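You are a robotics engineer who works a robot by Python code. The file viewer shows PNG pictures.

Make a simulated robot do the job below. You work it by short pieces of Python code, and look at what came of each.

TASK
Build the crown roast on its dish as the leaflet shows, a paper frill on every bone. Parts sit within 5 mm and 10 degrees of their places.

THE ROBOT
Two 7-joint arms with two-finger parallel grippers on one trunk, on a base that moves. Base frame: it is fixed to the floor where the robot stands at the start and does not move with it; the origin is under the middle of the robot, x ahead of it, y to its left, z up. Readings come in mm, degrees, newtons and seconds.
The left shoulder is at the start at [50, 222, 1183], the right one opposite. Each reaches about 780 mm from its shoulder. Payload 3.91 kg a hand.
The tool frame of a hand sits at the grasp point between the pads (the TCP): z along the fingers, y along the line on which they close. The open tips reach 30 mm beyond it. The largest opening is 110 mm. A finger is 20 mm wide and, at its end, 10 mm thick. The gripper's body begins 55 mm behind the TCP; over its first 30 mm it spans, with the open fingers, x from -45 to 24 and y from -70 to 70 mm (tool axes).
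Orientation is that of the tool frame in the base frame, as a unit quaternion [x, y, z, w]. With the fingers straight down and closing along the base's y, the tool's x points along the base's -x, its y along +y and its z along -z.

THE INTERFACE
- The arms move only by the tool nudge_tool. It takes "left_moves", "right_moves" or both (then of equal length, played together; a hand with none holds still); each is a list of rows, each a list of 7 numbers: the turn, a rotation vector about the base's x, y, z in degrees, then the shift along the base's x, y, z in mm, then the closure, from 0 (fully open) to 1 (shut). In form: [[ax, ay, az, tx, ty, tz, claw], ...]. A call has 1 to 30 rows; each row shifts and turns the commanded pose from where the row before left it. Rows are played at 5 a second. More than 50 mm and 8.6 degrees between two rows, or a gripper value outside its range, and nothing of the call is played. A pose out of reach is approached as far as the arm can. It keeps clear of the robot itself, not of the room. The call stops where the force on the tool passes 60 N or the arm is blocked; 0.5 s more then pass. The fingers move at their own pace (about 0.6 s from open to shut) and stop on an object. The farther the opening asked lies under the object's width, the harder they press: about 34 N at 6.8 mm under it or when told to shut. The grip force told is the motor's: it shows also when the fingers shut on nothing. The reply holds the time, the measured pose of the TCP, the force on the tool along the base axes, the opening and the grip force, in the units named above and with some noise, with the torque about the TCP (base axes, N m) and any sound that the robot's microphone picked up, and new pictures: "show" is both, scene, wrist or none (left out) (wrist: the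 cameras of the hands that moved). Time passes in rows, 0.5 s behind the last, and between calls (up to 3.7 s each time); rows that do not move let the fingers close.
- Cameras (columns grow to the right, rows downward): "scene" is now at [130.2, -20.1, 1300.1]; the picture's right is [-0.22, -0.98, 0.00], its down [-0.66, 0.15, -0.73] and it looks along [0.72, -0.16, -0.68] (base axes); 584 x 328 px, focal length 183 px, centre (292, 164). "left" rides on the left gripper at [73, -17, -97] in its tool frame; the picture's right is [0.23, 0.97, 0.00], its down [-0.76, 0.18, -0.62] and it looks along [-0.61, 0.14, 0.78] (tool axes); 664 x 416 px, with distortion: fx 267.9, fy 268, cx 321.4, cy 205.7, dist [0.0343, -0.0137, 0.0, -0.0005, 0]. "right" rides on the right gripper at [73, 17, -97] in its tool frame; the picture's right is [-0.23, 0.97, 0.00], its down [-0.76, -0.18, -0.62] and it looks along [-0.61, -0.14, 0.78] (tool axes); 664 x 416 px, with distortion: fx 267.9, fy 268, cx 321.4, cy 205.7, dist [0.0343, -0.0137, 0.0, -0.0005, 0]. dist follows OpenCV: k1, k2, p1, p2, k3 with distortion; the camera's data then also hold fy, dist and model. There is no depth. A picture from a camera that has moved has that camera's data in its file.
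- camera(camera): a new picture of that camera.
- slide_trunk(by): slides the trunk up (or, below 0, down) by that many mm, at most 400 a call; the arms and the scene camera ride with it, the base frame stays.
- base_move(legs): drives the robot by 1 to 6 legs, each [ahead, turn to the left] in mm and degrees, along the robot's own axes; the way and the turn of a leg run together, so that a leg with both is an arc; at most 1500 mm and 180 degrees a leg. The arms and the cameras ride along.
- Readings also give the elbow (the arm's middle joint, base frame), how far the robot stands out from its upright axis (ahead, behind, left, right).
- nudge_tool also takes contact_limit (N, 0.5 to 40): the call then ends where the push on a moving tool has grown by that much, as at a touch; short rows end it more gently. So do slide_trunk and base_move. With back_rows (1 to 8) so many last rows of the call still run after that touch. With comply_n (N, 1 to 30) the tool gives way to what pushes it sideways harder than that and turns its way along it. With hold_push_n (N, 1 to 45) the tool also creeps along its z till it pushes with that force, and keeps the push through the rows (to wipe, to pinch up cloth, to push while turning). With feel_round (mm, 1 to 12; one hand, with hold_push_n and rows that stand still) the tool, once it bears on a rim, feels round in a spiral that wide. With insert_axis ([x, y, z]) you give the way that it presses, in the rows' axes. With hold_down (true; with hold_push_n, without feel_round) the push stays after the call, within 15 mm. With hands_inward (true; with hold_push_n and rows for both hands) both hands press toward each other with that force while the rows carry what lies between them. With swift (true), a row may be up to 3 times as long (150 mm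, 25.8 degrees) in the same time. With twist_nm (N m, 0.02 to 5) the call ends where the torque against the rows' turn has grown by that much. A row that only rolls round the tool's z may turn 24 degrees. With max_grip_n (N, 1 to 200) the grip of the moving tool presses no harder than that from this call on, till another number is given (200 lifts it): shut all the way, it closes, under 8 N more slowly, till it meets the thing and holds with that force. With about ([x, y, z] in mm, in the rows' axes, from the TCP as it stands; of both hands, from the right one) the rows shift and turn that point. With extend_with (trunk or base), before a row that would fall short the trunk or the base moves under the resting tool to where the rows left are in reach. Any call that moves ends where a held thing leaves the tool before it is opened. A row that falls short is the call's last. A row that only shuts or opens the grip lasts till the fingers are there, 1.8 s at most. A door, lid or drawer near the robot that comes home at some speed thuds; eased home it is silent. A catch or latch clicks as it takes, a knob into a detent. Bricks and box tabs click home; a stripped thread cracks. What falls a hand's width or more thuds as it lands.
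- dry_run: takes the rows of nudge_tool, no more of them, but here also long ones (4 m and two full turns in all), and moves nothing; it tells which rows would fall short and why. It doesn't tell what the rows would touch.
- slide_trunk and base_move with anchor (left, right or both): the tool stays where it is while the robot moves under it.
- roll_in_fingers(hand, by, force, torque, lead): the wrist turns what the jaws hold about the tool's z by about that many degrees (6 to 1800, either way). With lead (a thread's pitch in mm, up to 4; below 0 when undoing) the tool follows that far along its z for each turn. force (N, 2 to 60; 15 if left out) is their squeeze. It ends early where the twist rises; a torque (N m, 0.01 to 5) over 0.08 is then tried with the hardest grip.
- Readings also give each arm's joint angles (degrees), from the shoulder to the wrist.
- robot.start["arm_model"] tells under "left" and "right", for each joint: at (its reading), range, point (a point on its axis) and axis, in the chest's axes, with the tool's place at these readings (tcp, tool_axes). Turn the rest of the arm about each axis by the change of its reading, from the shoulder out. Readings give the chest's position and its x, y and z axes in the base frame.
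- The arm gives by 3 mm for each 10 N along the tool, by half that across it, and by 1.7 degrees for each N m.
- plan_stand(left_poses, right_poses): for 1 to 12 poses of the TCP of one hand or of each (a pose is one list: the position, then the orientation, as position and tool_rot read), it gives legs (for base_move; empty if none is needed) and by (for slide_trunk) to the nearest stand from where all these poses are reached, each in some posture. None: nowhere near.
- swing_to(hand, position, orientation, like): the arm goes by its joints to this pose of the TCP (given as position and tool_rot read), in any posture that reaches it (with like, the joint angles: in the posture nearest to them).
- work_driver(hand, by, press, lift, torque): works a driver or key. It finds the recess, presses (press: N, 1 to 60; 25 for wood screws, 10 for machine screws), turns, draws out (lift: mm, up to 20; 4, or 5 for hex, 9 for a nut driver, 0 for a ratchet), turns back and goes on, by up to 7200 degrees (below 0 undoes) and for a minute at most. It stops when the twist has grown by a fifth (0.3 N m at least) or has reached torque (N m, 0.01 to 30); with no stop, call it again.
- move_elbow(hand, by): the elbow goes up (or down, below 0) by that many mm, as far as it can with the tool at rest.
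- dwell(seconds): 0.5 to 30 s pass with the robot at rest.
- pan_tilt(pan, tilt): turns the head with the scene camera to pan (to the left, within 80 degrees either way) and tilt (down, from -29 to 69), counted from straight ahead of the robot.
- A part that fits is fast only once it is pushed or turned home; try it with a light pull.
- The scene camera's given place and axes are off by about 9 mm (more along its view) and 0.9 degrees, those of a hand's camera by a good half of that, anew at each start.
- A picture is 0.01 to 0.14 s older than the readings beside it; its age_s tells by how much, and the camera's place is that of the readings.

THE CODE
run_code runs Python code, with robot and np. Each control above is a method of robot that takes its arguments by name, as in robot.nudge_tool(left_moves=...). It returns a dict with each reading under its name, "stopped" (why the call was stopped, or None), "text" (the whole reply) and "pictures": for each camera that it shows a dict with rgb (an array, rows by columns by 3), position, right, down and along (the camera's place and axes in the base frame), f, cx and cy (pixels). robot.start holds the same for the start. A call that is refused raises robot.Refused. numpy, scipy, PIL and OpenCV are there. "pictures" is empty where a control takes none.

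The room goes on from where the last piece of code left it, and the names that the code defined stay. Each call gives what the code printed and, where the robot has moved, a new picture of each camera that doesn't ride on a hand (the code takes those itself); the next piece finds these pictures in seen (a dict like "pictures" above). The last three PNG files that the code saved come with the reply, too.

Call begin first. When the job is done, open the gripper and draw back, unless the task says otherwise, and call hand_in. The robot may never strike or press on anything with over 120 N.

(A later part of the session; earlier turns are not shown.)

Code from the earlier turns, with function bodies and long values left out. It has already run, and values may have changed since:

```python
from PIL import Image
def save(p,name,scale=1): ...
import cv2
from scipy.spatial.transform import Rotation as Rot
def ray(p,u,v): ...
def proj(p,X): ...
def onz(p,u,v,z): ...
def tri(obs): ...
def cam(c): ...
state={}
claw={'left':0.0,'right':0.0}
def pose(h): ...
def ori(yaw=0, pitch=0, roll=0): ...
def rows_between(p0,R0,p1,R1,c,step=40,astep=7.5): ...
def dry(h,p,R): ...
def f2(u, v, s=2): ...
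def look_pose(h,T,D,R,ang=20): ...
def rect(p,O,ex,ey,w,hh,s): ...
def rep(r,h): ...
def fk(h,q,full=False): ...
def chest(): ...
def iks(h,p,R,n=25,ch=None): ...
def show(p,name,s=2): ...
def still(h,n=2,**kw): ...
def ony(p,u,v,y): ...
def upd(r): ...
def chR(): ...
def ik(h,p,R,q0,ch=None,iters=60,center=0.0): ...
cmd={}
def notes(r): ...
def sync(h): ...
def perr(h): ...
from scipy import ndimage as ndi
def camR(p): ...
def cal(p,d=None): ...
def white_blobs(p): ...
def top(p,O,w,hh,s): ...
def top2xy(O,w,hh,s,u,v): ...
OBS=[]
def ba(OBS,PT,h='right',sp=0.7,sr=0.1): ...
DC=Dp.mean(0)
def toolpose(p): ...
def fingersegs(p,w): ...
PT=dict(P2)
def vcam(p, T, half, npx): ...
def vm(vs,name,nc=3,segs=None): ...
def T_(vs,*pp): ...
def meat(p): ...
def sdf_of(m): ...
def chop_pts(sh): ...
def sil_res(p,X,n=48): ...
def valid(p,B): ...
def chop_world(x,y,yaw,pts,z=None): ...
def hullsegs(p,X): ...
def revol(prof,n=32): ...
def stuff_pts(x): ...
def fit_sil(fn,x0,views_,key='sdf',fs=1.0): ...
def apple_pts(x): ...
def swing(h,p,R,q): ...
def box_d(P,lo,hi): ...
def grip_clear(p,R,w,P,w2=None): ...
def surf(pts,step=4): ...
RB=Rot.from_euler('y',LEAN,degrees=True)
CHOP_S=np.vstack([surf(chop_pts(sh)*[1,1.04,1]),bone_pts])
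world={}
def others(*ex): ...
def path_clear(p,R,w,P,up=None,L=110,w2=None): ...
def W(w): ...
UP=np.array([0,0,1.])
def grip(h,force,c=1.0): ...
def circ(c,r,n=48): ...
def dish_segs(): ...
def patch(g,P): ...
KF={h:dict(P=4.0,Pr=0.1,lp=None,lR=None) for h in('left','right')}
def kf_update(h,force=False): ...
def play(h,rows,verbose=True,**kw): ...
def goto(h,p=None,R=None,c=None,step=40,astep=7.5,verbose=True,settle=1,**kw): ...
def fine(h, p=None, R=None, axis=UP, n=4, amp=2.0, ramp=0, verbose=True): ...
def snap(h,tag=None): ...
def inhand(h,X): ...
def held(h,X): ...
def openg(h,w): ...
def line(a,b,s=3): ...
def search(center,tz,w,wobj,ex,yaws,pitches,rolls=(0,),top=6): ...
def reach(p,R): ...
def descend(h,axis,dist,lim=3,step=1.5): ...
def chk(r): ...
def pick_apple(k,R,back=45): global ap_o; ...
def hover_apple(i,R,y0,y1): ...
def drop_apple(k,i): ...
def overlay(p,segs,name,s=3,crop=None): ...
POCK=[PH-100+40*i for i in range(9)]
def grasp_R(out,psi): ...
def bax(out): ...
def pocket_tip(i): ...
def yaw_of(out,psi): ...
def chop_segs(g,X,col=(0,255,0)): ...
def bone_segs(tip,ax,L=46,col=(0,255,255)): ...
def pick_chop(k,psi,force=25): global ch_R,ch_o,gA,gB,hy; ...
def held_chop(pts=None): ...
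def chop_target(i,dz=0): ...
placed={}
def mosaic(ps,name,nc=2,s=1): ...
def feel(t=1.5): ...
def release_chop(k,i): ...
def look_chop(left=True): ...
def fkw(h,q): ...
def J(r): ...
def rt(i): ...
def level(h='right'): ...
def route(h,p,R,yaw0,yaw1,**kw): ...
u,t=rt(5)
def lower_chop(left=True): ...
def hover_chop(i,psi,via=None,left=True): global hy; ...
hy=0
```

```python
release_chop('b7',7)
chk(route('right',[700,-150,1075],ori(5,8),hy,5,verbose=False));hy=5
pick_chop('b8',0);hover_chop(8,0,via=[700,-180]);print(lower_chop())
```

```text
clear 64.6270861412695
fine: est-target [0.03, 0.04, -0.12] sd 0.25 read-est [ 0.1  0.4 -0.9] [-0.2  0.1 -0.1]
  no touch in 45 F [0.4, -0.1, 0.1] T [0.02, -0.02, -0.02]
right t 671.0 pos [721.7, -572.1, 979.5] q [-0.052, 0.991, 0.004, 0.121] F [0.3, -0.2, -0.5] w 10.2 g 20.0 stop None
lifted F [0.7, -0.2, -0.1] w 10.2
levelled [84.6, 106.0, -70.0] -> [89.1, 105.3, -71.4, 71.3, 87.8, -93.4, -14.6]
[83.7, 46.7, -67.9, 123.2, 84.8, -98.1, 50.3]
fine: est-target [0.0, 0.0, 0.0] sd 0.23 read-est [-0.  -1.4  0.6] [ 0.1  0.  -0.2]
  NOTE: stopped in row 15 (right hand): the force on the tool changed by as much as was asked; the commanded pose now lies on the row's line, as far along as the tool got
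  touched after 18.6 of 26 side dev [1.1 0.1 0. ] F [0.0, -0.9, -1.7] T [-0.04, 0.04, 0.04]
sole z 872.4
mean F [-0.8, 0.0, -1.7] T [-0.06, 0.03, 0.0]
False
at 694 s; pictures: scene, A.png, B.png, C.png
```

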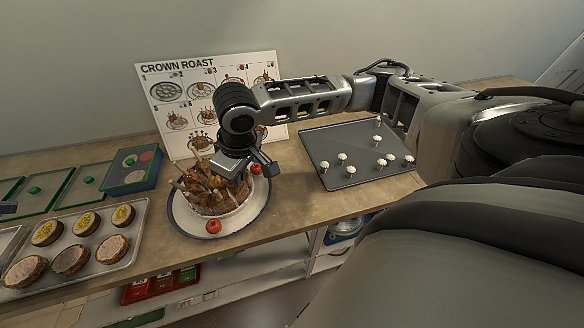

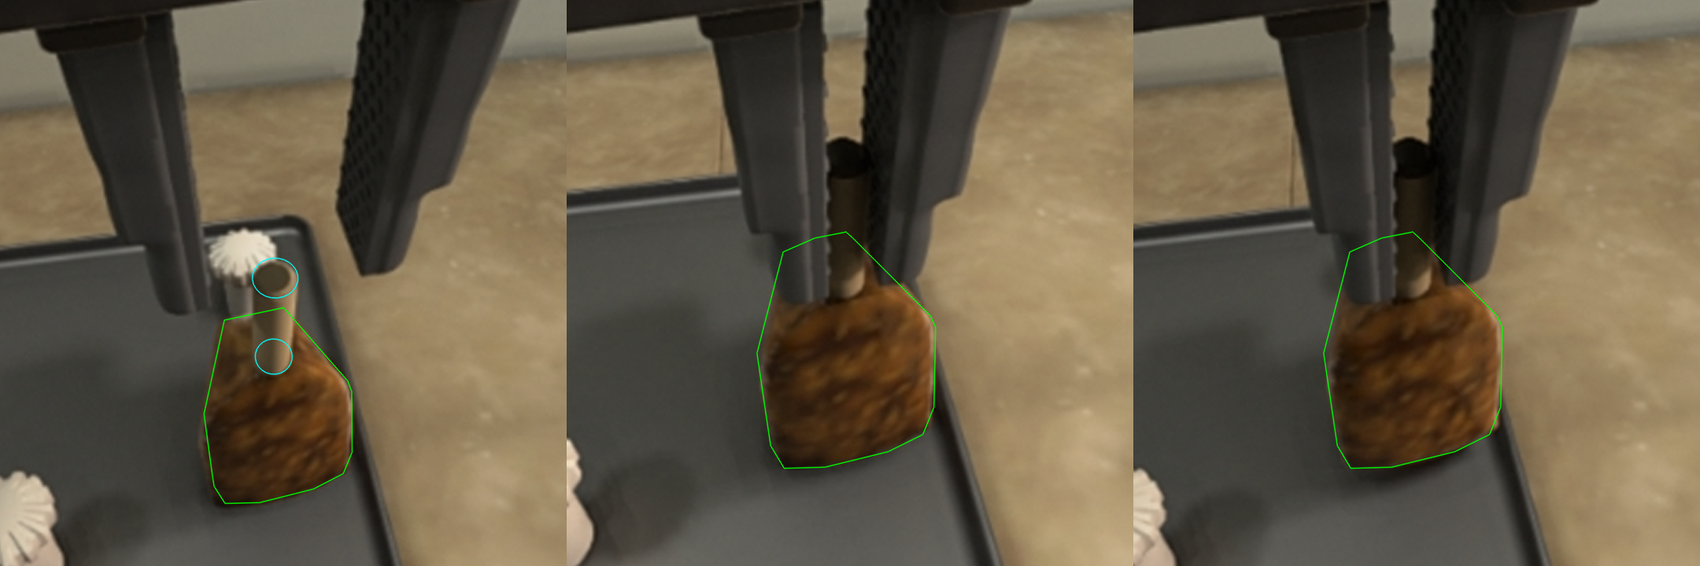

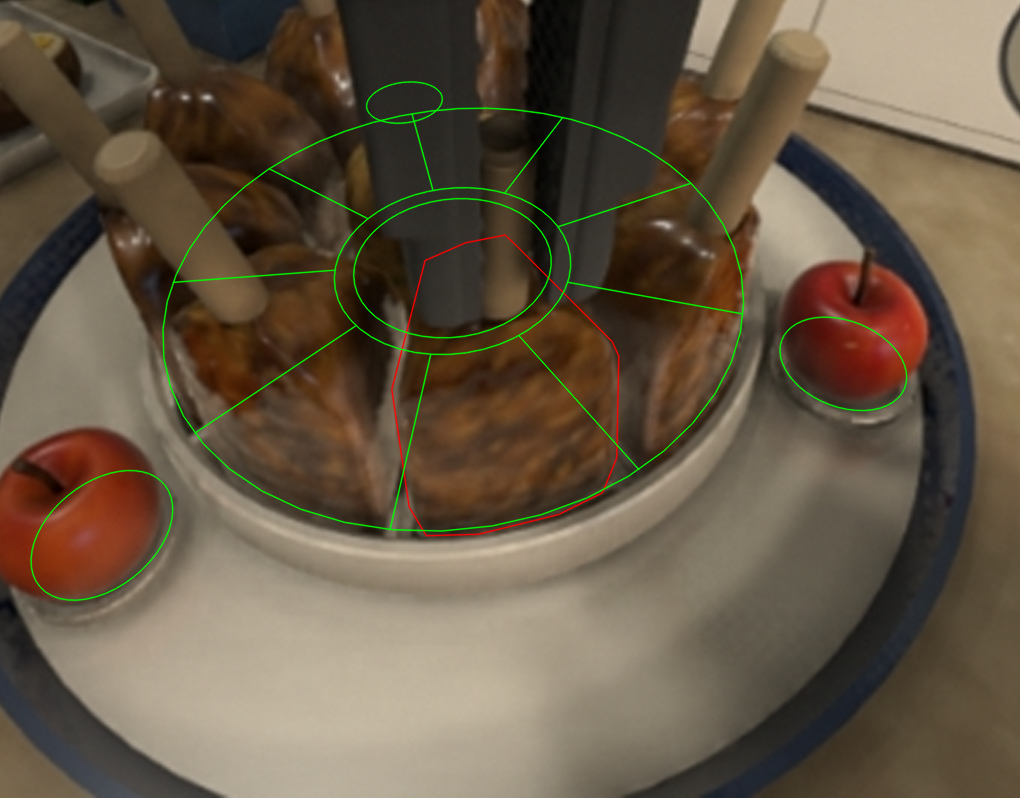

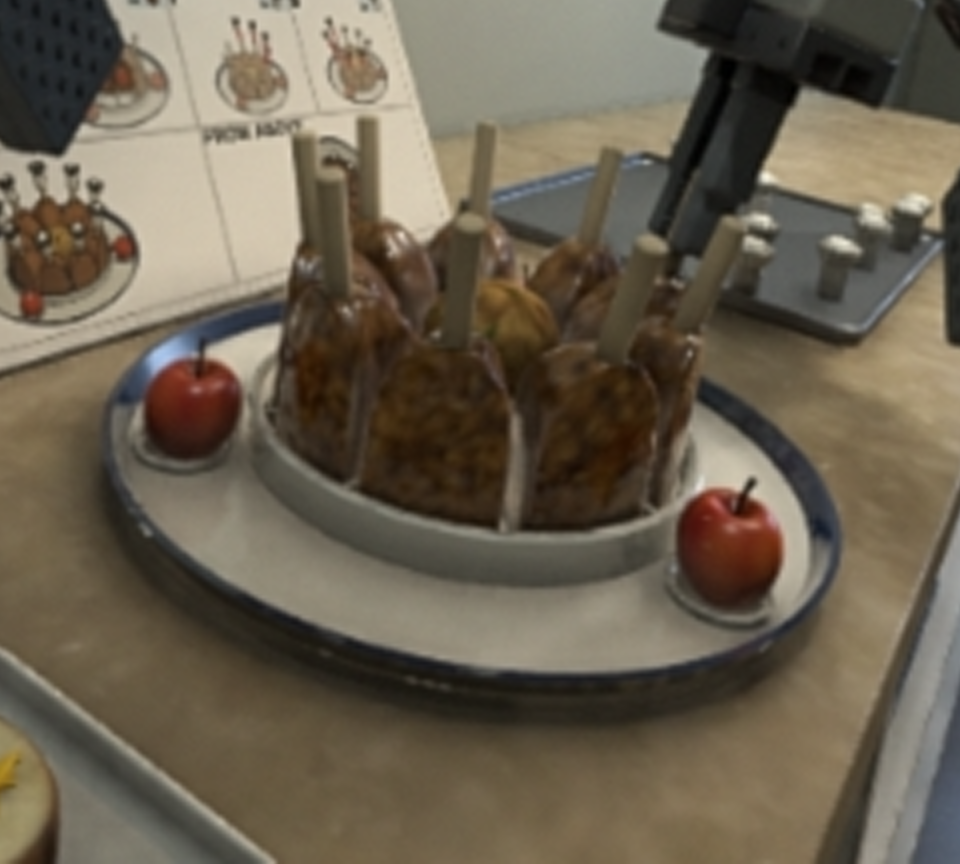

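```python
u,t=rt(8)
goto('right',cmd['right'][0]+0.9*u+[0,0,3],verbose=False);feel()
r=descend('right',-UP,12,lim=2.5,step=1.2);print(held('right',ch_o));feel();look_chop(False)
```

```text
mean F [0.0, 0.3, -1.5] T [0.02, 0.01, 0.0]
  NOTE: stopped in row 8 (right hand): the force on the tool changed by as much as was asked; the commanded pose now lies on the row's line, as far along as the tool got
  touched after 6.6 of 12 side dev [ 0.  -0.4  0. ] F [-0.1, 0.4, 1.7] T [0.0, 0.0, -0.01]
[608.9  -6.5 869.7]
mean F [0.3, 0.4, -0.2] T [0.01, 0.02, -0.01]
at 700 s; pictures: scene, B.png
```

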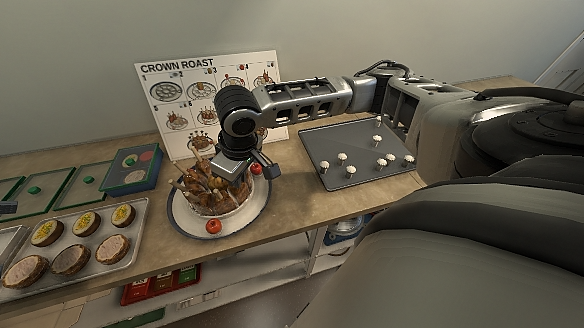

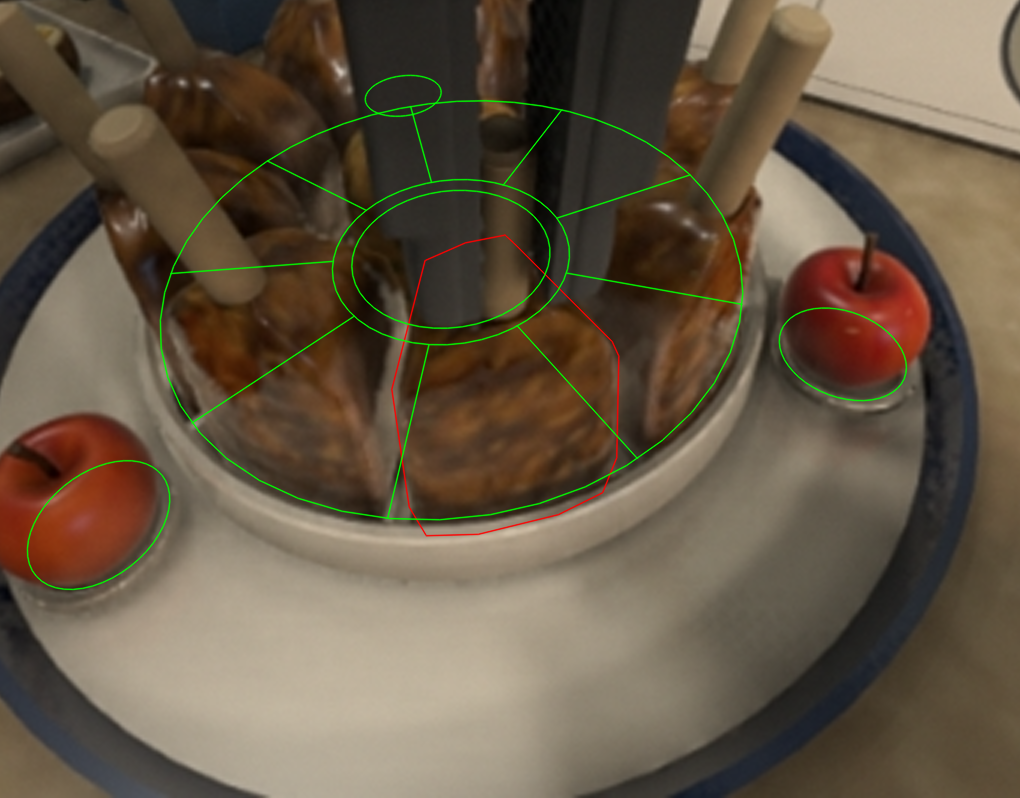

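```python
release_chop('b8',8)
cv_=[]
for yaw,pitch,D,T in [(30,0,255,[660,55,975]),(-40,0,250,[667,62,975]),(40,-12,250,[690,80,975]),(100,-8,250,[667,62,975]),(160,-5,250,[667,62,975]),(215,0,250,[660,55,975])]:
    R=ori(yaw,pitch);p=look_pose('right',T,D,R,26)
    try: chk(route('right',p,R,hy,yaw,verbose=False))
    except RuntimeError as e: print(yaw,e);continue
    hy=yaw;fine('right',n=3,ramp=1.5,verbose=False);cv_.append(snap('right','crown'));print(p,state['right_joint angles'])
mosaic(cv_,'A.png')
Image.fromarray(np.vstack([np.hstack([top(cal(p),placed[i],24,24,6) for i in range(9)]) for p in cv_])).save('B.png')
print(placed)
```

```text
[ 622.7   43.1 1106.1] [91.5, 32.4, -78.3, 101.9, 93.7, -102.1, 65.5]
[ 644.4   91.2 1101.6] [93.1, 23.5, -82.2, 88.3, 92.8, -99.1, 130.9]
[ 678.1   80.3 1106.3] [97.9, 19.1, -89.7, 70.1, 103.8, -104.5, 38.2]
[ 662.4   42.8 1105.4] [97.9, 28.1, -87.7, 90.2, 95.3, -103.8, -12.2]
[ 687.7   46.1 1104.2] [96.9, 31.0, -86.8, 90.5, 91.0, -98.1, -75.0]
[ 694.    69.2 1101.6] [95.4, 26.5, -84.8, 81.1, 93.7, -98.4, -134.3]
{0: array([666.7, -27.9, 989.4]), 1: array([724.3,  -6.9, 989.9]), 2: array([754.5,  45.4, 991. ]), 3: array([744.3, 106. , 989. ]), 4: array([698.7, 145.6, 987.6]), 5: array([637.9, 145.8, 989. ]), 6: array([590.4, 107.1, 987.8]), 7: array([579.6,  47.2, 989.1]), 8: array([608.9,  -6.5, 989.5])}
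at 732 s; pictures: scene, A.png, B.png
```

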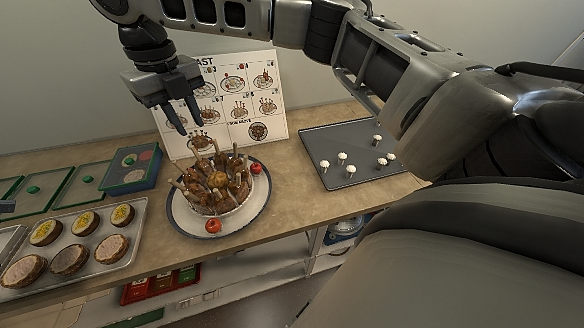

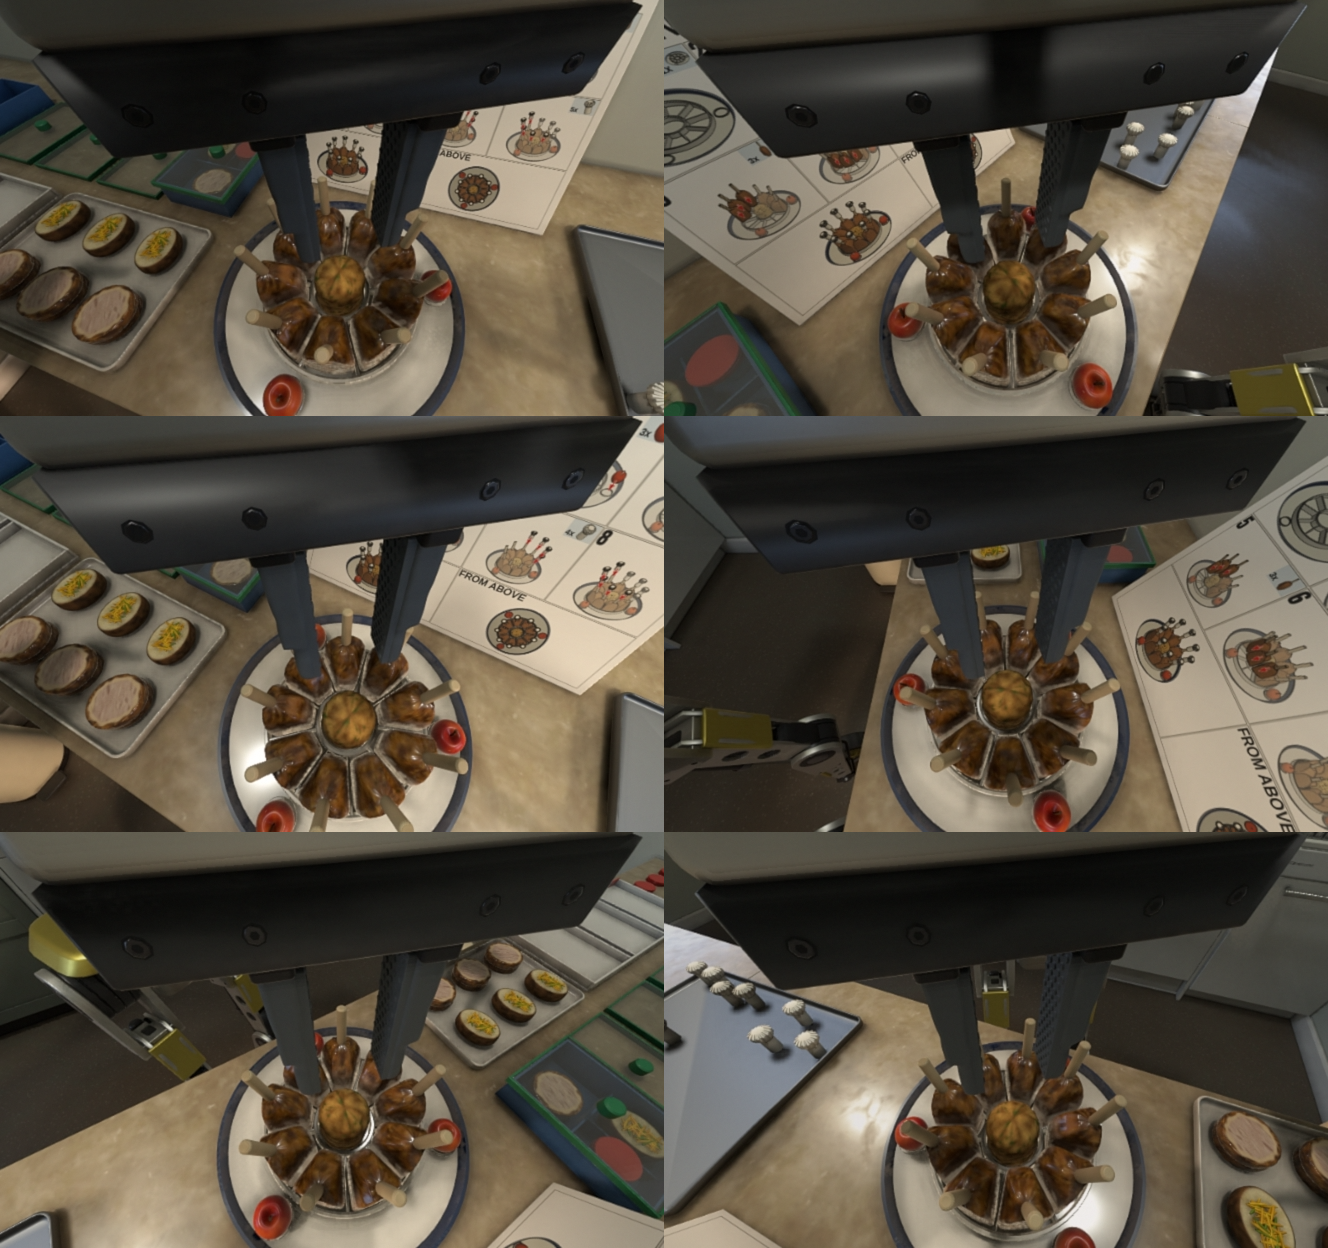

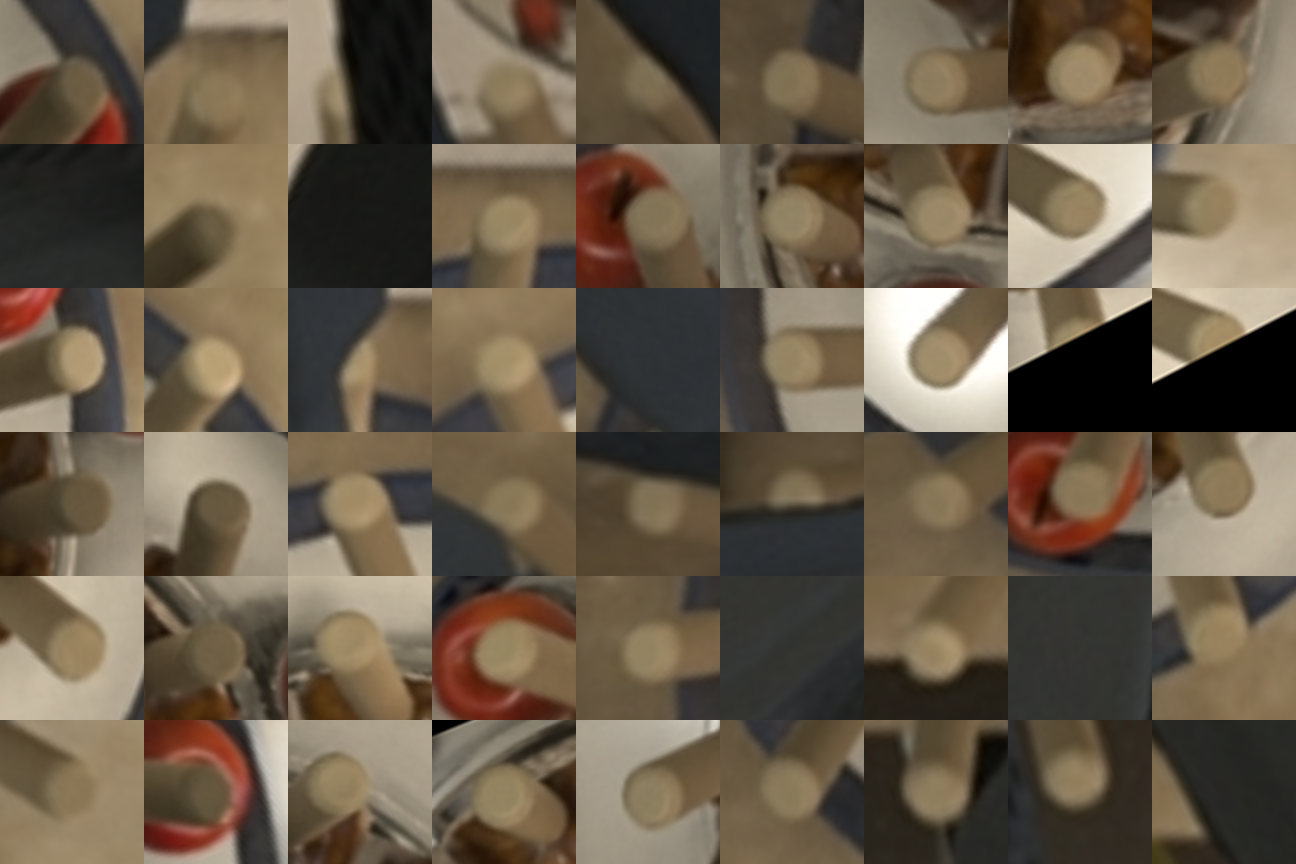

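```python
cobs=[{0:(80,84),1:(214,97),3:(510,90),5:(793,80),6:(938,80),7:(1079,75),8:(1216,72)},
{3:(509,222),4:(657,217),5:(793,214),6:(938,215),7:(1074,208),8:(1208,205)},
{0:(76,359),1:(213,366),3:(507,364),5:(793,359),6:(939,358)},
{0:(84,503),1:(219,508),2:(353,499),3:(517,502),4:(657,505),6:(941,501),7:(1082,490),8:(1223,488)},
{0:(77,652),1:(215,651),2:(347,641),3:(506,651),4:(651,652),6:(935,654),8:(1217,637)},
{0:(70,792),1:(205,793),2:(337,783),3:(503,794),4:(653,797),5:(789,791),6:(935,793),7:(1074,778)}]
O2=[]
for p,d_ in zip(cv_,cobs):
    for i,(u,v) in d_.items():
        X=top2xy(placed[i],24,24,6,u%144,v%144);O2.append((p,'t%d'%i,proj(cal(p),X)[0]))
TIP={}
for i in range(9):
    X,e=tri([(cal(p),*uv) for p,k,uv in O2 if k=='t%d'%i]);TIP[i]=X;PT['t%d'%i]=X
    d_=X-DC;print(i,X,e,'r',round(np.hypot(*d_[:2]),1),'dang',round((np.degrees(np.arctan2(d_[1],d_[0]))-POCK[i]+180)%360-180,1))
d2,P3,vd2=ba(OBS+O2,PT,sp=0.55)
for i in range(9): print(i,P3['t%d'%i]-TIP[i])
print([P3['f%d'%i]-PT['f%d'%i] for i in(1,5,9)])
```

```text
0 [666.2 -29.2 987.8] [0.7, 0.9, 1.0, 0.8, 0.8] r 91.4 dang -0.2
1 [723.9  -7.  986.7] [0.8, 0.8, 0.8, 0.4, 0.5] r 89.4 dang -0.3
2 [756.1  48.1 987.9] [0.8, 0.3, 0.5] r 90.1 dang 1.4
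3 [744.1 105.6 987.5] [1.1, 0.8, 0.3, 1.5, 0.7, 0.7] r 88.4 dang -0.2
4 [698.3 144.2 988.3] [0.1, 0.6, 0.3, 0.4] r 87.8 dang -0.4
5 [637.8 146.  988.3] [0.9, 0.7, 0.4, 0.4] r 88.9 dang -0.4
6 [590.1 106.9 987.5] [1.0, 0.5, 0.6, 0.7, 0.8, 0.4] r 89.1 dang 0.2
7 [580.3  47.6 986.8] [0.9, 0.6, 0.8, 0.4] r 88.0 dang -0.1
8 [610.3  -5.7 987.2] [0.7, 0.6, 1.0, 0.9] r 88.5 dang 0.4
delta [1.85, -3.66, 1.45, 0.32, 0.32, 0.0] sd [0.5, 1.4, 2.29, 0.09, 0.13, 0.17] rms px 0.22082604024355193
view dev [0.36, 0.28, 0.36, 0.06, 0.05, 0.05]
0 [ 0.1 -0.1 -0.1]
1 [ 0.  -0.1  0. ]
2 [ 0.1 -0.2 -0.7]
3 [ 0.1 -0.  -0.4]
4 [-0.1  0.2 -1.2]
5 [ 0.1 -0.  -0.3]
6 [-0.  -0.  -0.5]
7 [0.1 0.  0.1]
8 [ 0.2 -0.  -0.3]
[array([-0. ,  0.1, -0.4]), array([-0.1,  0.1, -0.4]), array([-0.1,  0. , -0.3])]
at 732 s; pictures: none, as the robot has not moved
```

```python
for i in range(9): TIP[i]=np.r_[P3['t%d'%i][:2],987.4]
for i,k in enumerate(['b4','b1','b2','b3','b9','b5','b6','b7','b8']): world[k]=chop_world(*TIP[i][:2],POCK[i],CHOP_S,z=867.7)
chk(route('right',[720,-200,1110],ori(20,0),hy,20,verbose=False));hy=20
r=upd(robot.slide_trunk(by=-35));notes(r);print(r['chest position'])
for h in('left','right'):
    cmd[h]=(pose(h)[0],cmd[h][1]);KF[h]['P']=2;KF[h]['lp']=None
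chk(route('right',[720,-380,1040],ori(-65,15),hy,-65,verbose=False));hy=-65
R=ori(-70,42);p=np.array([700,-440,945.]);print(grip_clear(p,R,110,others()),reach(p,R))
chk(goto('right',p,R,c=0,step=15,astep=5));fine('right',n=3,ramp=1.5)
gs=snap('right');v=vcam(gs,[*PT['f8'][:2],885],32,900)
im=v['rgb'].copy()
for z in range(865,911,5):
    a=proj(v,[[*PT['f8'][:2],z]])[0];cv2.line(im,(int(a[0])-300,int(a[1])),(int(a[0])+300,int(a[1])),(0,255,0),1);cv2.putText(im,str(z),(int(a[0])+305,int(a[1])+5),0,0.6,(0,255,0),1)
Image.fromarray(im).save('A.png');show(gs,'B.png');print(v['along'])
```

```text
[192.7, -43.8, 1189.9]
levelled [99.0, 72.4, -86.8] -> [94.4, 72.0, -80.5, 102.9, 94.4, -103.1, 37.1]
[15.2 30.7 63.9 86.7 32.7] (array([ 57.8,  96.2, -80.6, 114. ,  46.2, -89.1, 122.9]), np.float64(25.876400253608594), np.float64(-70.0))
right t 744.8 pos [701.9, -439.2, 947.0] q [0.537, 0.764, -0.205, 0.294] F [-0.8, 0.6, 0.4] w 109.9 g 0.0 stop None
fine: est-target [0.17, 0.02, 0.09] sd 0.24 read-est [ 1.3 -0.2  0.3] [ 0.1  0.  -0.1]
[ 0.2 -0.9 -0.4]
at 747 s; pictures: scene, A.png, B.png
```

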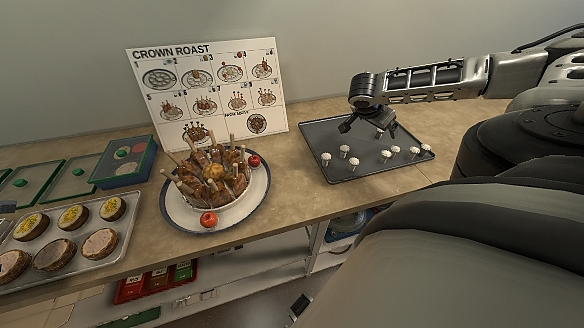

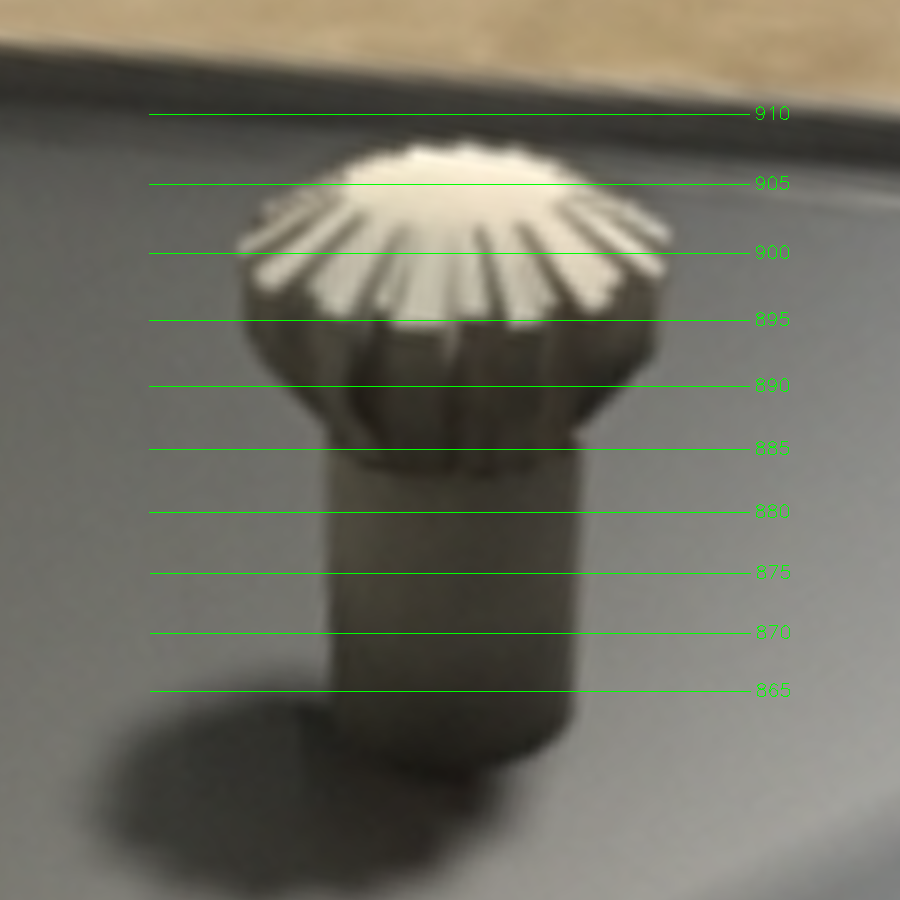

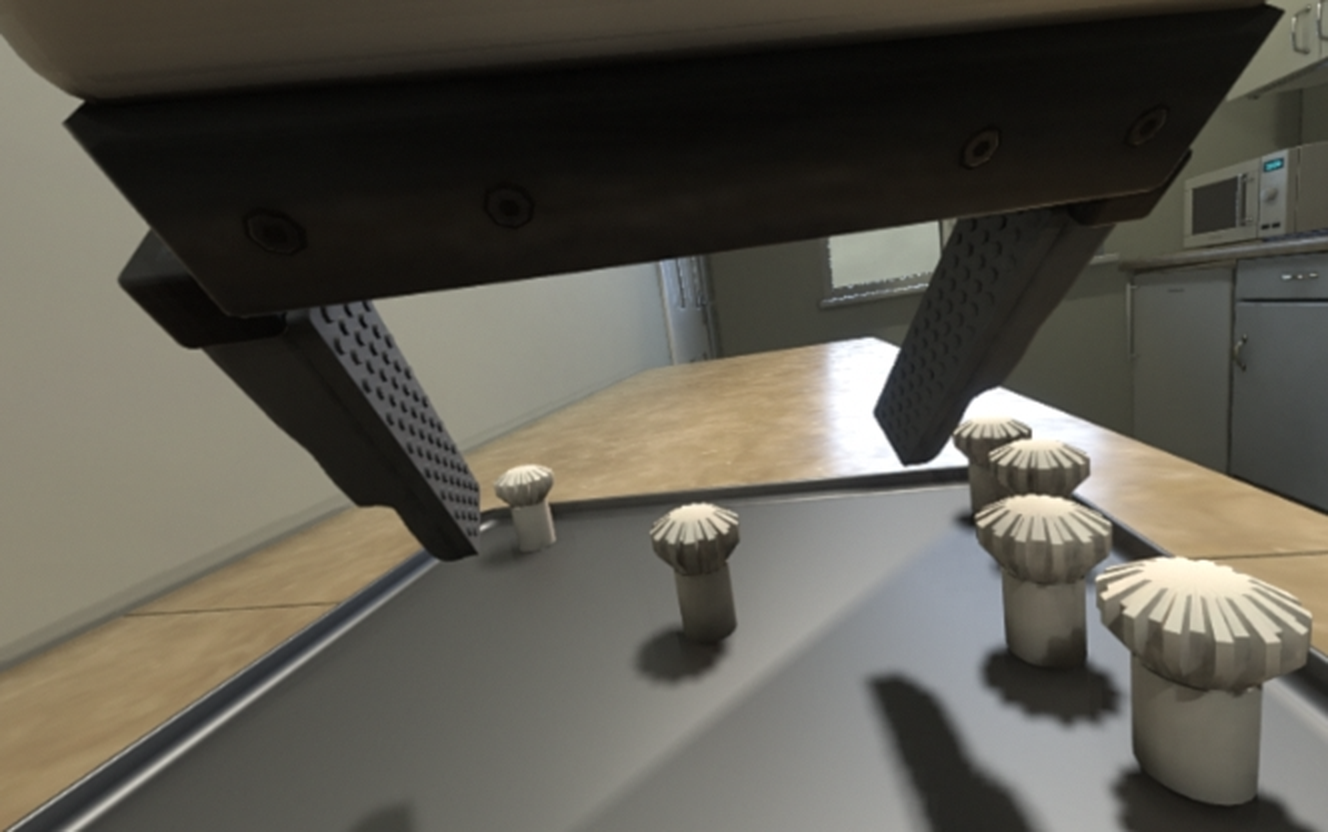

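```python
chk(goto('right',[700,-420,1010],ori(-50,14),step=15,astep=5,verbose=False));hy=-50
ZF=863.2
FPROF=[(9,0),(9,8),(9,16),(9,24),(12,27.5),(15,31),(15,38),(8,42)]
FRILL_S=revol(FPROF+[(9,4),(9,12),(9,20),(15,34.5),(11.5,40),(3,42)],20)
for i in range(1,10): world['f%d'%i]=FRILL_S+[*PT['f%d'%i][:2],ZF]
FP=14.;TZ=21.5
def frill_grasp(k,yaw):
    R=ori(yaw,FP);c=np.r_[PT[k][:2],ZF+34.5];return c-R.apply([0,0,TZ]),R
for k in ['f%d'%i for i in range(1,10)]:
    s_=k
    for yaw in(-90,-60,-30,0,30,60,90,120):
        p,R=frill_grasp(k,yaw);c=path_clear(p,R,42,others(k),up=UP,L=40,w2=29).min();a=reach(p,R);b=reach(p+[0,0,150],R)
        s_+=' | %d: %.0f '%(yaw,c)+('m%.0f'%min(a[1],b[1]) if a and b else 'no')
    print(s_)
fr_R=ori(0,FP).inv();fr_o=fr_R.apply([0,0,-34.5])+[0,0,TZ];print(fr_o)
def frill_target(i,d,roll=0,tip=None):
    # frill's mouth d mm above the bone tip, along the bone
    Rf=Rot.from_euler('z',POCK[i],degrees=True)*RB*Rot.from_euler('z',roll,degrees=True);R=Rf*fr_R.inv()
    o=(TIP[i] if tip is None else tip)+bax(POCK[i])*d
    return o-R.apply(fr_o),R
for i in range(9):
    s_=str(i)
    for roll in(-40,0,40):
        p,R=frill_target(i,-26,roll);p2,_=frill_target(i,30,roll);a=reach(p,R);b=reach(p2,R)
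        s_+=' | %d: '%roll+('m%.0f j7 %.0f j4 %.0f'%(min(a[1],b[1]),a[0][6],b[0][3]) if a and b else 'no')
    print(s_)
```

```text
f1 | -90: 19 m3 | -60: 18 m5 | -30: 18 m12 | 0: 18 m13 | 30: 18 m15 | 60: 18 m20 | 90: 22 m25 | 120: 18 m18
f2 | -90: 11 m2 | -60: 10 m9 | -30: 22 m19 | 0: 23 m19 | 30: 22 m23 | 60: 10 m29 | 90: 11 m25 | 120: 10 m16
f3 | -90: 11 m6 | -60: 10 m10 | -30: 22 m8 | 0: 32 m8 | 30: 22 m12 | 60: 10 m17 | 90: 11 m23 | 120: 10 m22
f4 | -90: 13 m24 | -60: 12 m20 | -30: 2 m19 | 0: -5 m17 | 30: -6 m18 | 60: 2 m20 | 90: 13 m24 | 120: 12 m22
f5 | -90: 13 m25 | -60: 12 m22 | -30: 2 m19 | 0: -6 m17 | 30: -6 m18 | 60: 2 m22 | 90: 13 m25 | 120: 12 m20
f6 | -90: 18 m19 | -60: 10 m16 | -30: -1 m14 | 0: -4 m13 | 30: -2 m15 | 60: 10 m18 | 90: 18 m23 | 120: 10 m19
f7 | -90: 18 m19 | -60: 10 m16 | -30: -1 m14 | 0: -4 m14 | 30: -2 m16 | 60: 10 m20 | 90: 18 m21 | 120: 10 m17
f8 | -90: 46 m13 | -60: 44 m23 | -30: 58 m30 | 0: 63 m33 | 30: 49 m31 | 60: 43 m25 | 90: 49 m16 | 120: 50 m6
f9 | -90: 25 m17 | -60: 23 m21 | -30: 20 m25 | 0: 18 m25 | 30: 18 m21 | 60: 20 no | 90: 25 no | 120: 20 no
[ 8.3  0.  55. ]
0 | -40: m17 j7 -153 j4 100 | 0: no | 40: m24 j7 141 j4 115
1 | -40: m16 j7 156 j4 75 | 0: m21 j7 124 j4 86 | 40: m26 j7 87 j4 95
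2 | -40: m12 j7 112 j4 49 | 0: m20 j7 78 j4 64 | 40: m24 j7 38 j4 69
3 | -40: m13 j7 77 j4 41 | 0: m19 j7 39 j4 51 | 40: m19 j7 -5 j4 47
4 | -40: m19 j7 51 j4 56 | 0: m20 j7 8 j4 55 | 40: m15 j7 -39 j4 42
5 | -40: m25 j7 27 j4 81 | 0: m23 j7 -19 j4 74 | 40: m16 j7 -65 j4 61
6 | -40: m29 j7 -3 j4 105 | 0: m25 j7 -48 j4 96 | 40: m19 j7 -90 j4 87
7 | -40: m25 j7 -46 j4 119 | 0: m25 j7 -85 j4 112 | 40: m21 j7 -122 j4 109
8 | -40: m26 j7 -99 j4 117 | 0: m22 j7 -133 j4 116 | 40: m6 j7 -165 j4 120
at 749 s; pictures: scene
```

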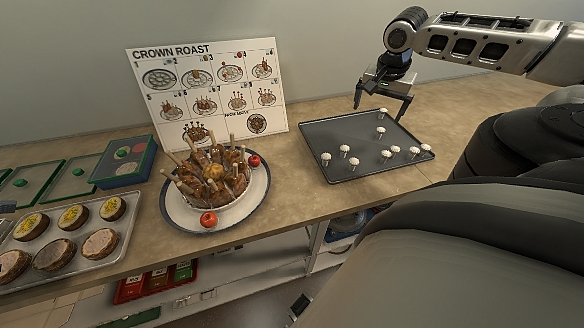

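```python
def frill_segs(g,o,Rf,col=(0,255,0)):
    return [(o+Rf.apply(circ([0,0,z],r,32)),col) for r,z in((9,0),(15,38),(8,42))]+[(o+Rf.apply(np.array([[0,s*9,0],[0,s*9,22]])),col) for s in(1,-1)]
def held_frill(): return held('right',fr_o),cmd['right'][1]*fr_R
def pick_frill(k,yaw,force=4):
    global hy,fr_o,fr_R,gF
    p,R=frill_grasp(k,yaw);print('clear',path_clear(p,R,42,others(k),up=UP,L=40,w2=29).min())
    claw['right']=W(43)
    chk(route('right',p+[0,0,90],R,hy,yaw,verbose=False));hy=yaw
    chk(goto('right',p+[0,0,40],R,step=20,verbose=False));fine('right',p+[0,0,25],R,n=3,ramp=1.5,amp=3,verbose=False)
    Rf=Rot.from_euler('z',yaw,degrees=True);o=np.r_[PT[k][:2],ZF]
    g=snap('right');i1=overlay(g,frill_segs(g,o,Rf),None,5,(290,220,410,340))
    r=descend('right',-UP,25,lim=2.8,step=4)
    if r['stopped']: raise RuntimeError('touch')
    goto('right',p,R,verbose=False)
    r=grip('right',force)
    if not 22<r['right_gripper_width']<33: raise RuntimeError('width')
    fr_o=inhand('right',o);fr_o[1]=0;fr_R=cmd['right'][1].inv()*Rf
    g=snap('right');i2=overlay(g,frill_segs(g,*held_frill()),None,5,(290,190,410,310))
    chk(goto('right',cmd['right'][0]+[0,0,55],step=10,verbose=False));r=still('right',2)
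    gF=snap('right');i3=overlay(gF,frill_segs(gF,*held_frill()),None,5,(290,190,410,310));print('lifted w',r['right_gripper_width'],r['right_grasp_force'],fr_o)
    mosaic([i1,i2,i3],'A.png',3);world.pop(k,None)
pick_frill('f8',-30)
```

```text
clear 58.30354534425801
levelled [79.3, 104.8, -80.2] -> [86.7, 104.5, -84.6, 108.9, 77.8, -89.2, 80.0]
  no touch in 25 F [-0.2, -0.7, -0.8] T [0.0, 0.0, -0.01]
right t 760.1 pos [710.2, -481.4, 918.2] q [0.257, 0.959, -0.033, 0.118] F [0.3, -0.9, -0.5] w 28.3 g 4.9 stop None
lifted w 28.3 4.1 [ 8.3  0.  54.8]
at 762 s; pictures: scene, A.png
```

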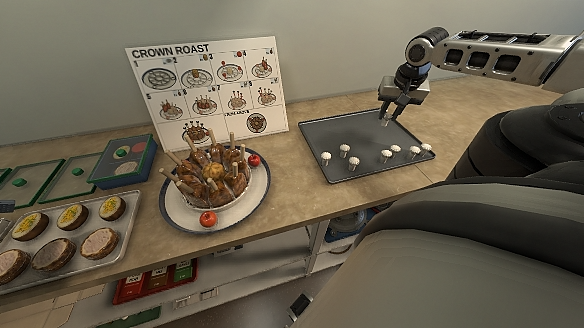

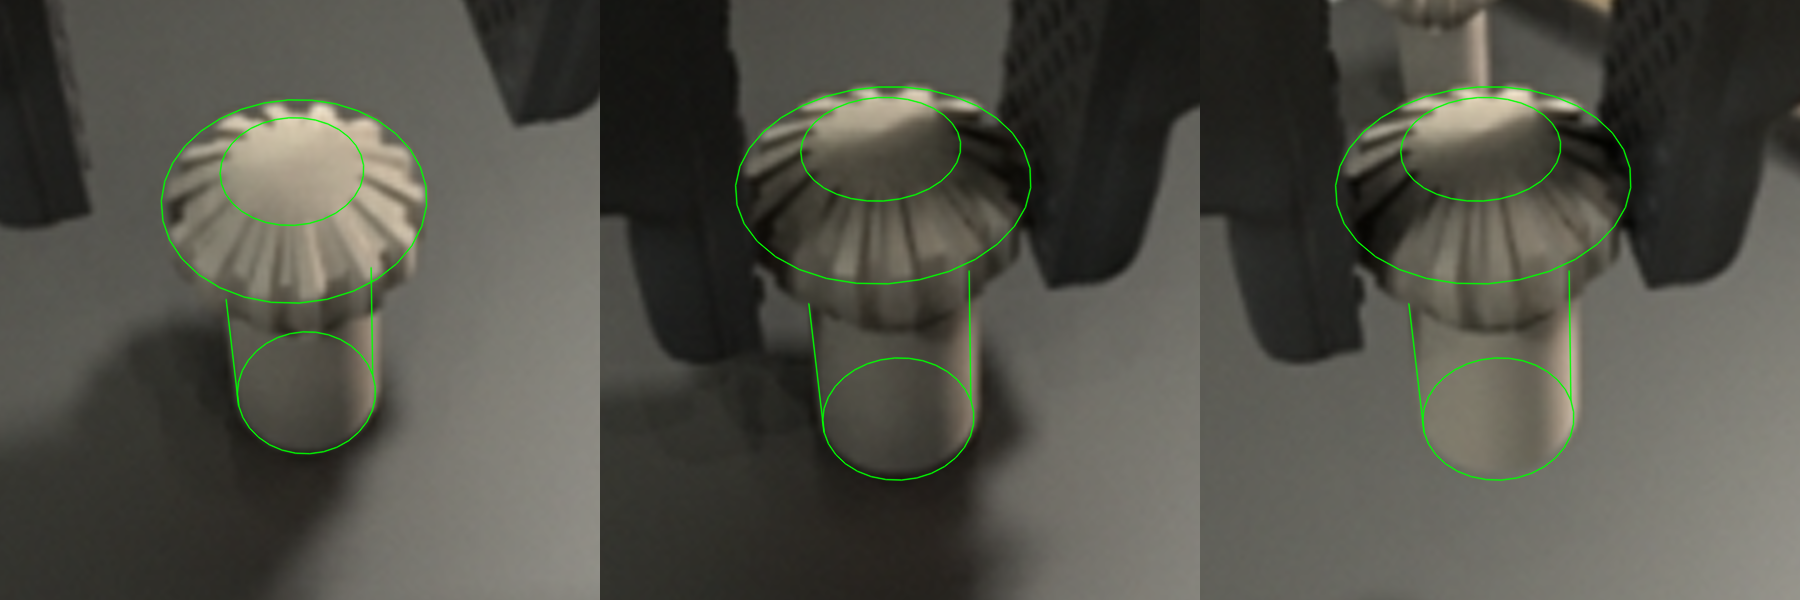

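```python
chk(goto('left',[540,305,1050],ori(-68,52),verbose=False));fine('left',n=2,ramp=1.5,verbose=False)
def hover_frill(i,roll,via=(700,-180),d=18):
    global hy
    p,R=frill_target(i,d,roll);ax=bax(POCK[i]);y=(POCK[i]+roll+130)%360-130
    chk(goto('right',cmd['right'][0]*[1,1,0]+[0,0,1040],step=25,verbose=False))
    ym=(hy+y)/2
    chk(route('right',[*via,1080],ori(ym,7),hy,ym,verbose=False));hy=ym
    chk(route('right',[*p[:2],1085],R,hy,y,step=30,verbose=False));hy=y
    fine('right',p,R,axis=ax,n=5,ramp=1.5,amp=2.5);print(state['right_joint angles'])
    look_frill(i)
def look_frill(i,name='B.png'):
    g=snap('right');i1=overlay(g,frill_segs(g,*held_frill(),col=(255,0,0))+bone_segs(TIP[i],bax(POCK[i])),None,5,(280,200,420,360))
    gl=snap('left');v=vcam(gl,TIP[i]+[0,0,10],50,800)
    Image.fromarray(np.hstack([i1,v['rgb']])).save(name);return g
hover_frill(0,60)
```

```text
fine: est-target [-0.07, -0.1, -0.1] sd 0.23 read-est [-0.3 -0.8 -0.8] [-0. -0.  0.]
[83.8, 53.9, -72.5, 119.0, 80.7, -95.9, 120.3]
at 775 s; pictures: scene, B.png
```

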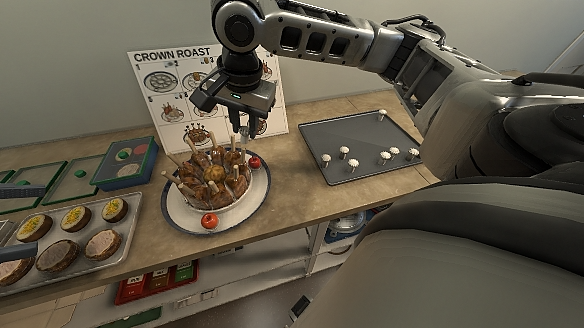

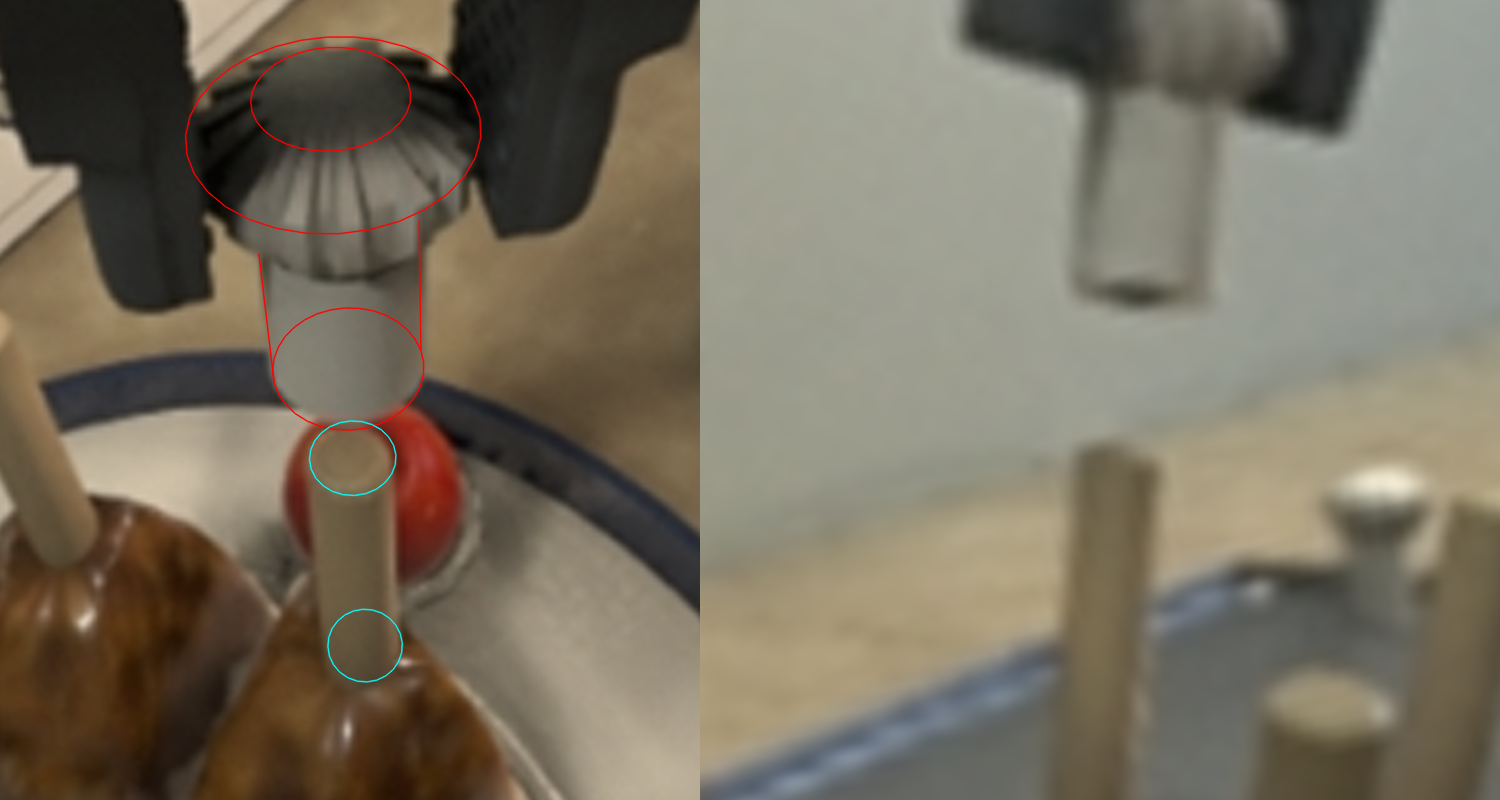

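```python
p,R=frill_target(0,4,60);fine('right',p,R,axis=bax(POCK[0]),n=3,amp=2.5)
g=look_frill(0)
def side(i,name='C.png',n=4,d0=12):
    # picture of the left camera in the plane through the bone's axis, axis upright
    gl=snap('left');acc=gl['rgb'].astype(float)
    for _ in range(n-1): acc+=robot.camera(camera='left')['pictures']['left']['rgb']
    gl['rgb']=(acc/n).astype(np.uint8);q=cal(gl);ax=bax(POCK[i]);a=TIP[i]-q['position'];r_=np.cross(a,ax);r_/=np.linalg.norm(r_)
    im=rect(q,TIP[i],r_,ax,60,100,9)
    if name: Image.fromarray(im).save(name)
    return im,r_
im,r_=side(0);print(r_)
gr=im.astype(float).mean(2)
for d_ in(-30,-20,-10,-5,8,12,16,20,24):
    row=gr[int((50-d_-1)*9):int((50-d_+1)*9)].mean(0);b=im[int((50-d_-1)*9):int((50-d_+1)*9),:,2].astype(float).mean(0);gd=np.gradient(ndi.gaussian_filter1d(b,3));x=np.arange(len(row))/9-30
    L_=(x>-14)&(x<0);R_=(x>0)&(x<14);xl=x[L_][gd[L_].argmin()];xr=x[R_][gd[R_].argmax()];print(d_,round(xl,1),round(xr,1),'mid',round((xl+xr)/2,2),'w',round(xr-xl,1))
```

```text
fine: est-target [-0.02, -0.1, 0.04] sd 0.2 read-est [-0.3 -0.   0.7] [-0. -0.  0.]
[-0.9 -0.4 -0.1]
-30 -8.3 6.9 mid -0.72 w 15.2
-20 -3.3 7.1 mid 1.89 w 10.4
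-10 -3.0 7.8 mid 2.39 w 10.8
-5 -3.0 7.3 mid 2.17 w 10.3
8 -2.7 7.9 mid 2.61 w 10.6
12 -6.6 11.3 mid 2.39 w 17.9
16 -6.4 11.2 mid 2.39 w 17.7
20 -6.2 11.3 mid 2.56 w 17.6
24 -6.2 11.3 mid 2.56 w 17.6
at 777 s; pictures: scene, B.png, C.png
```

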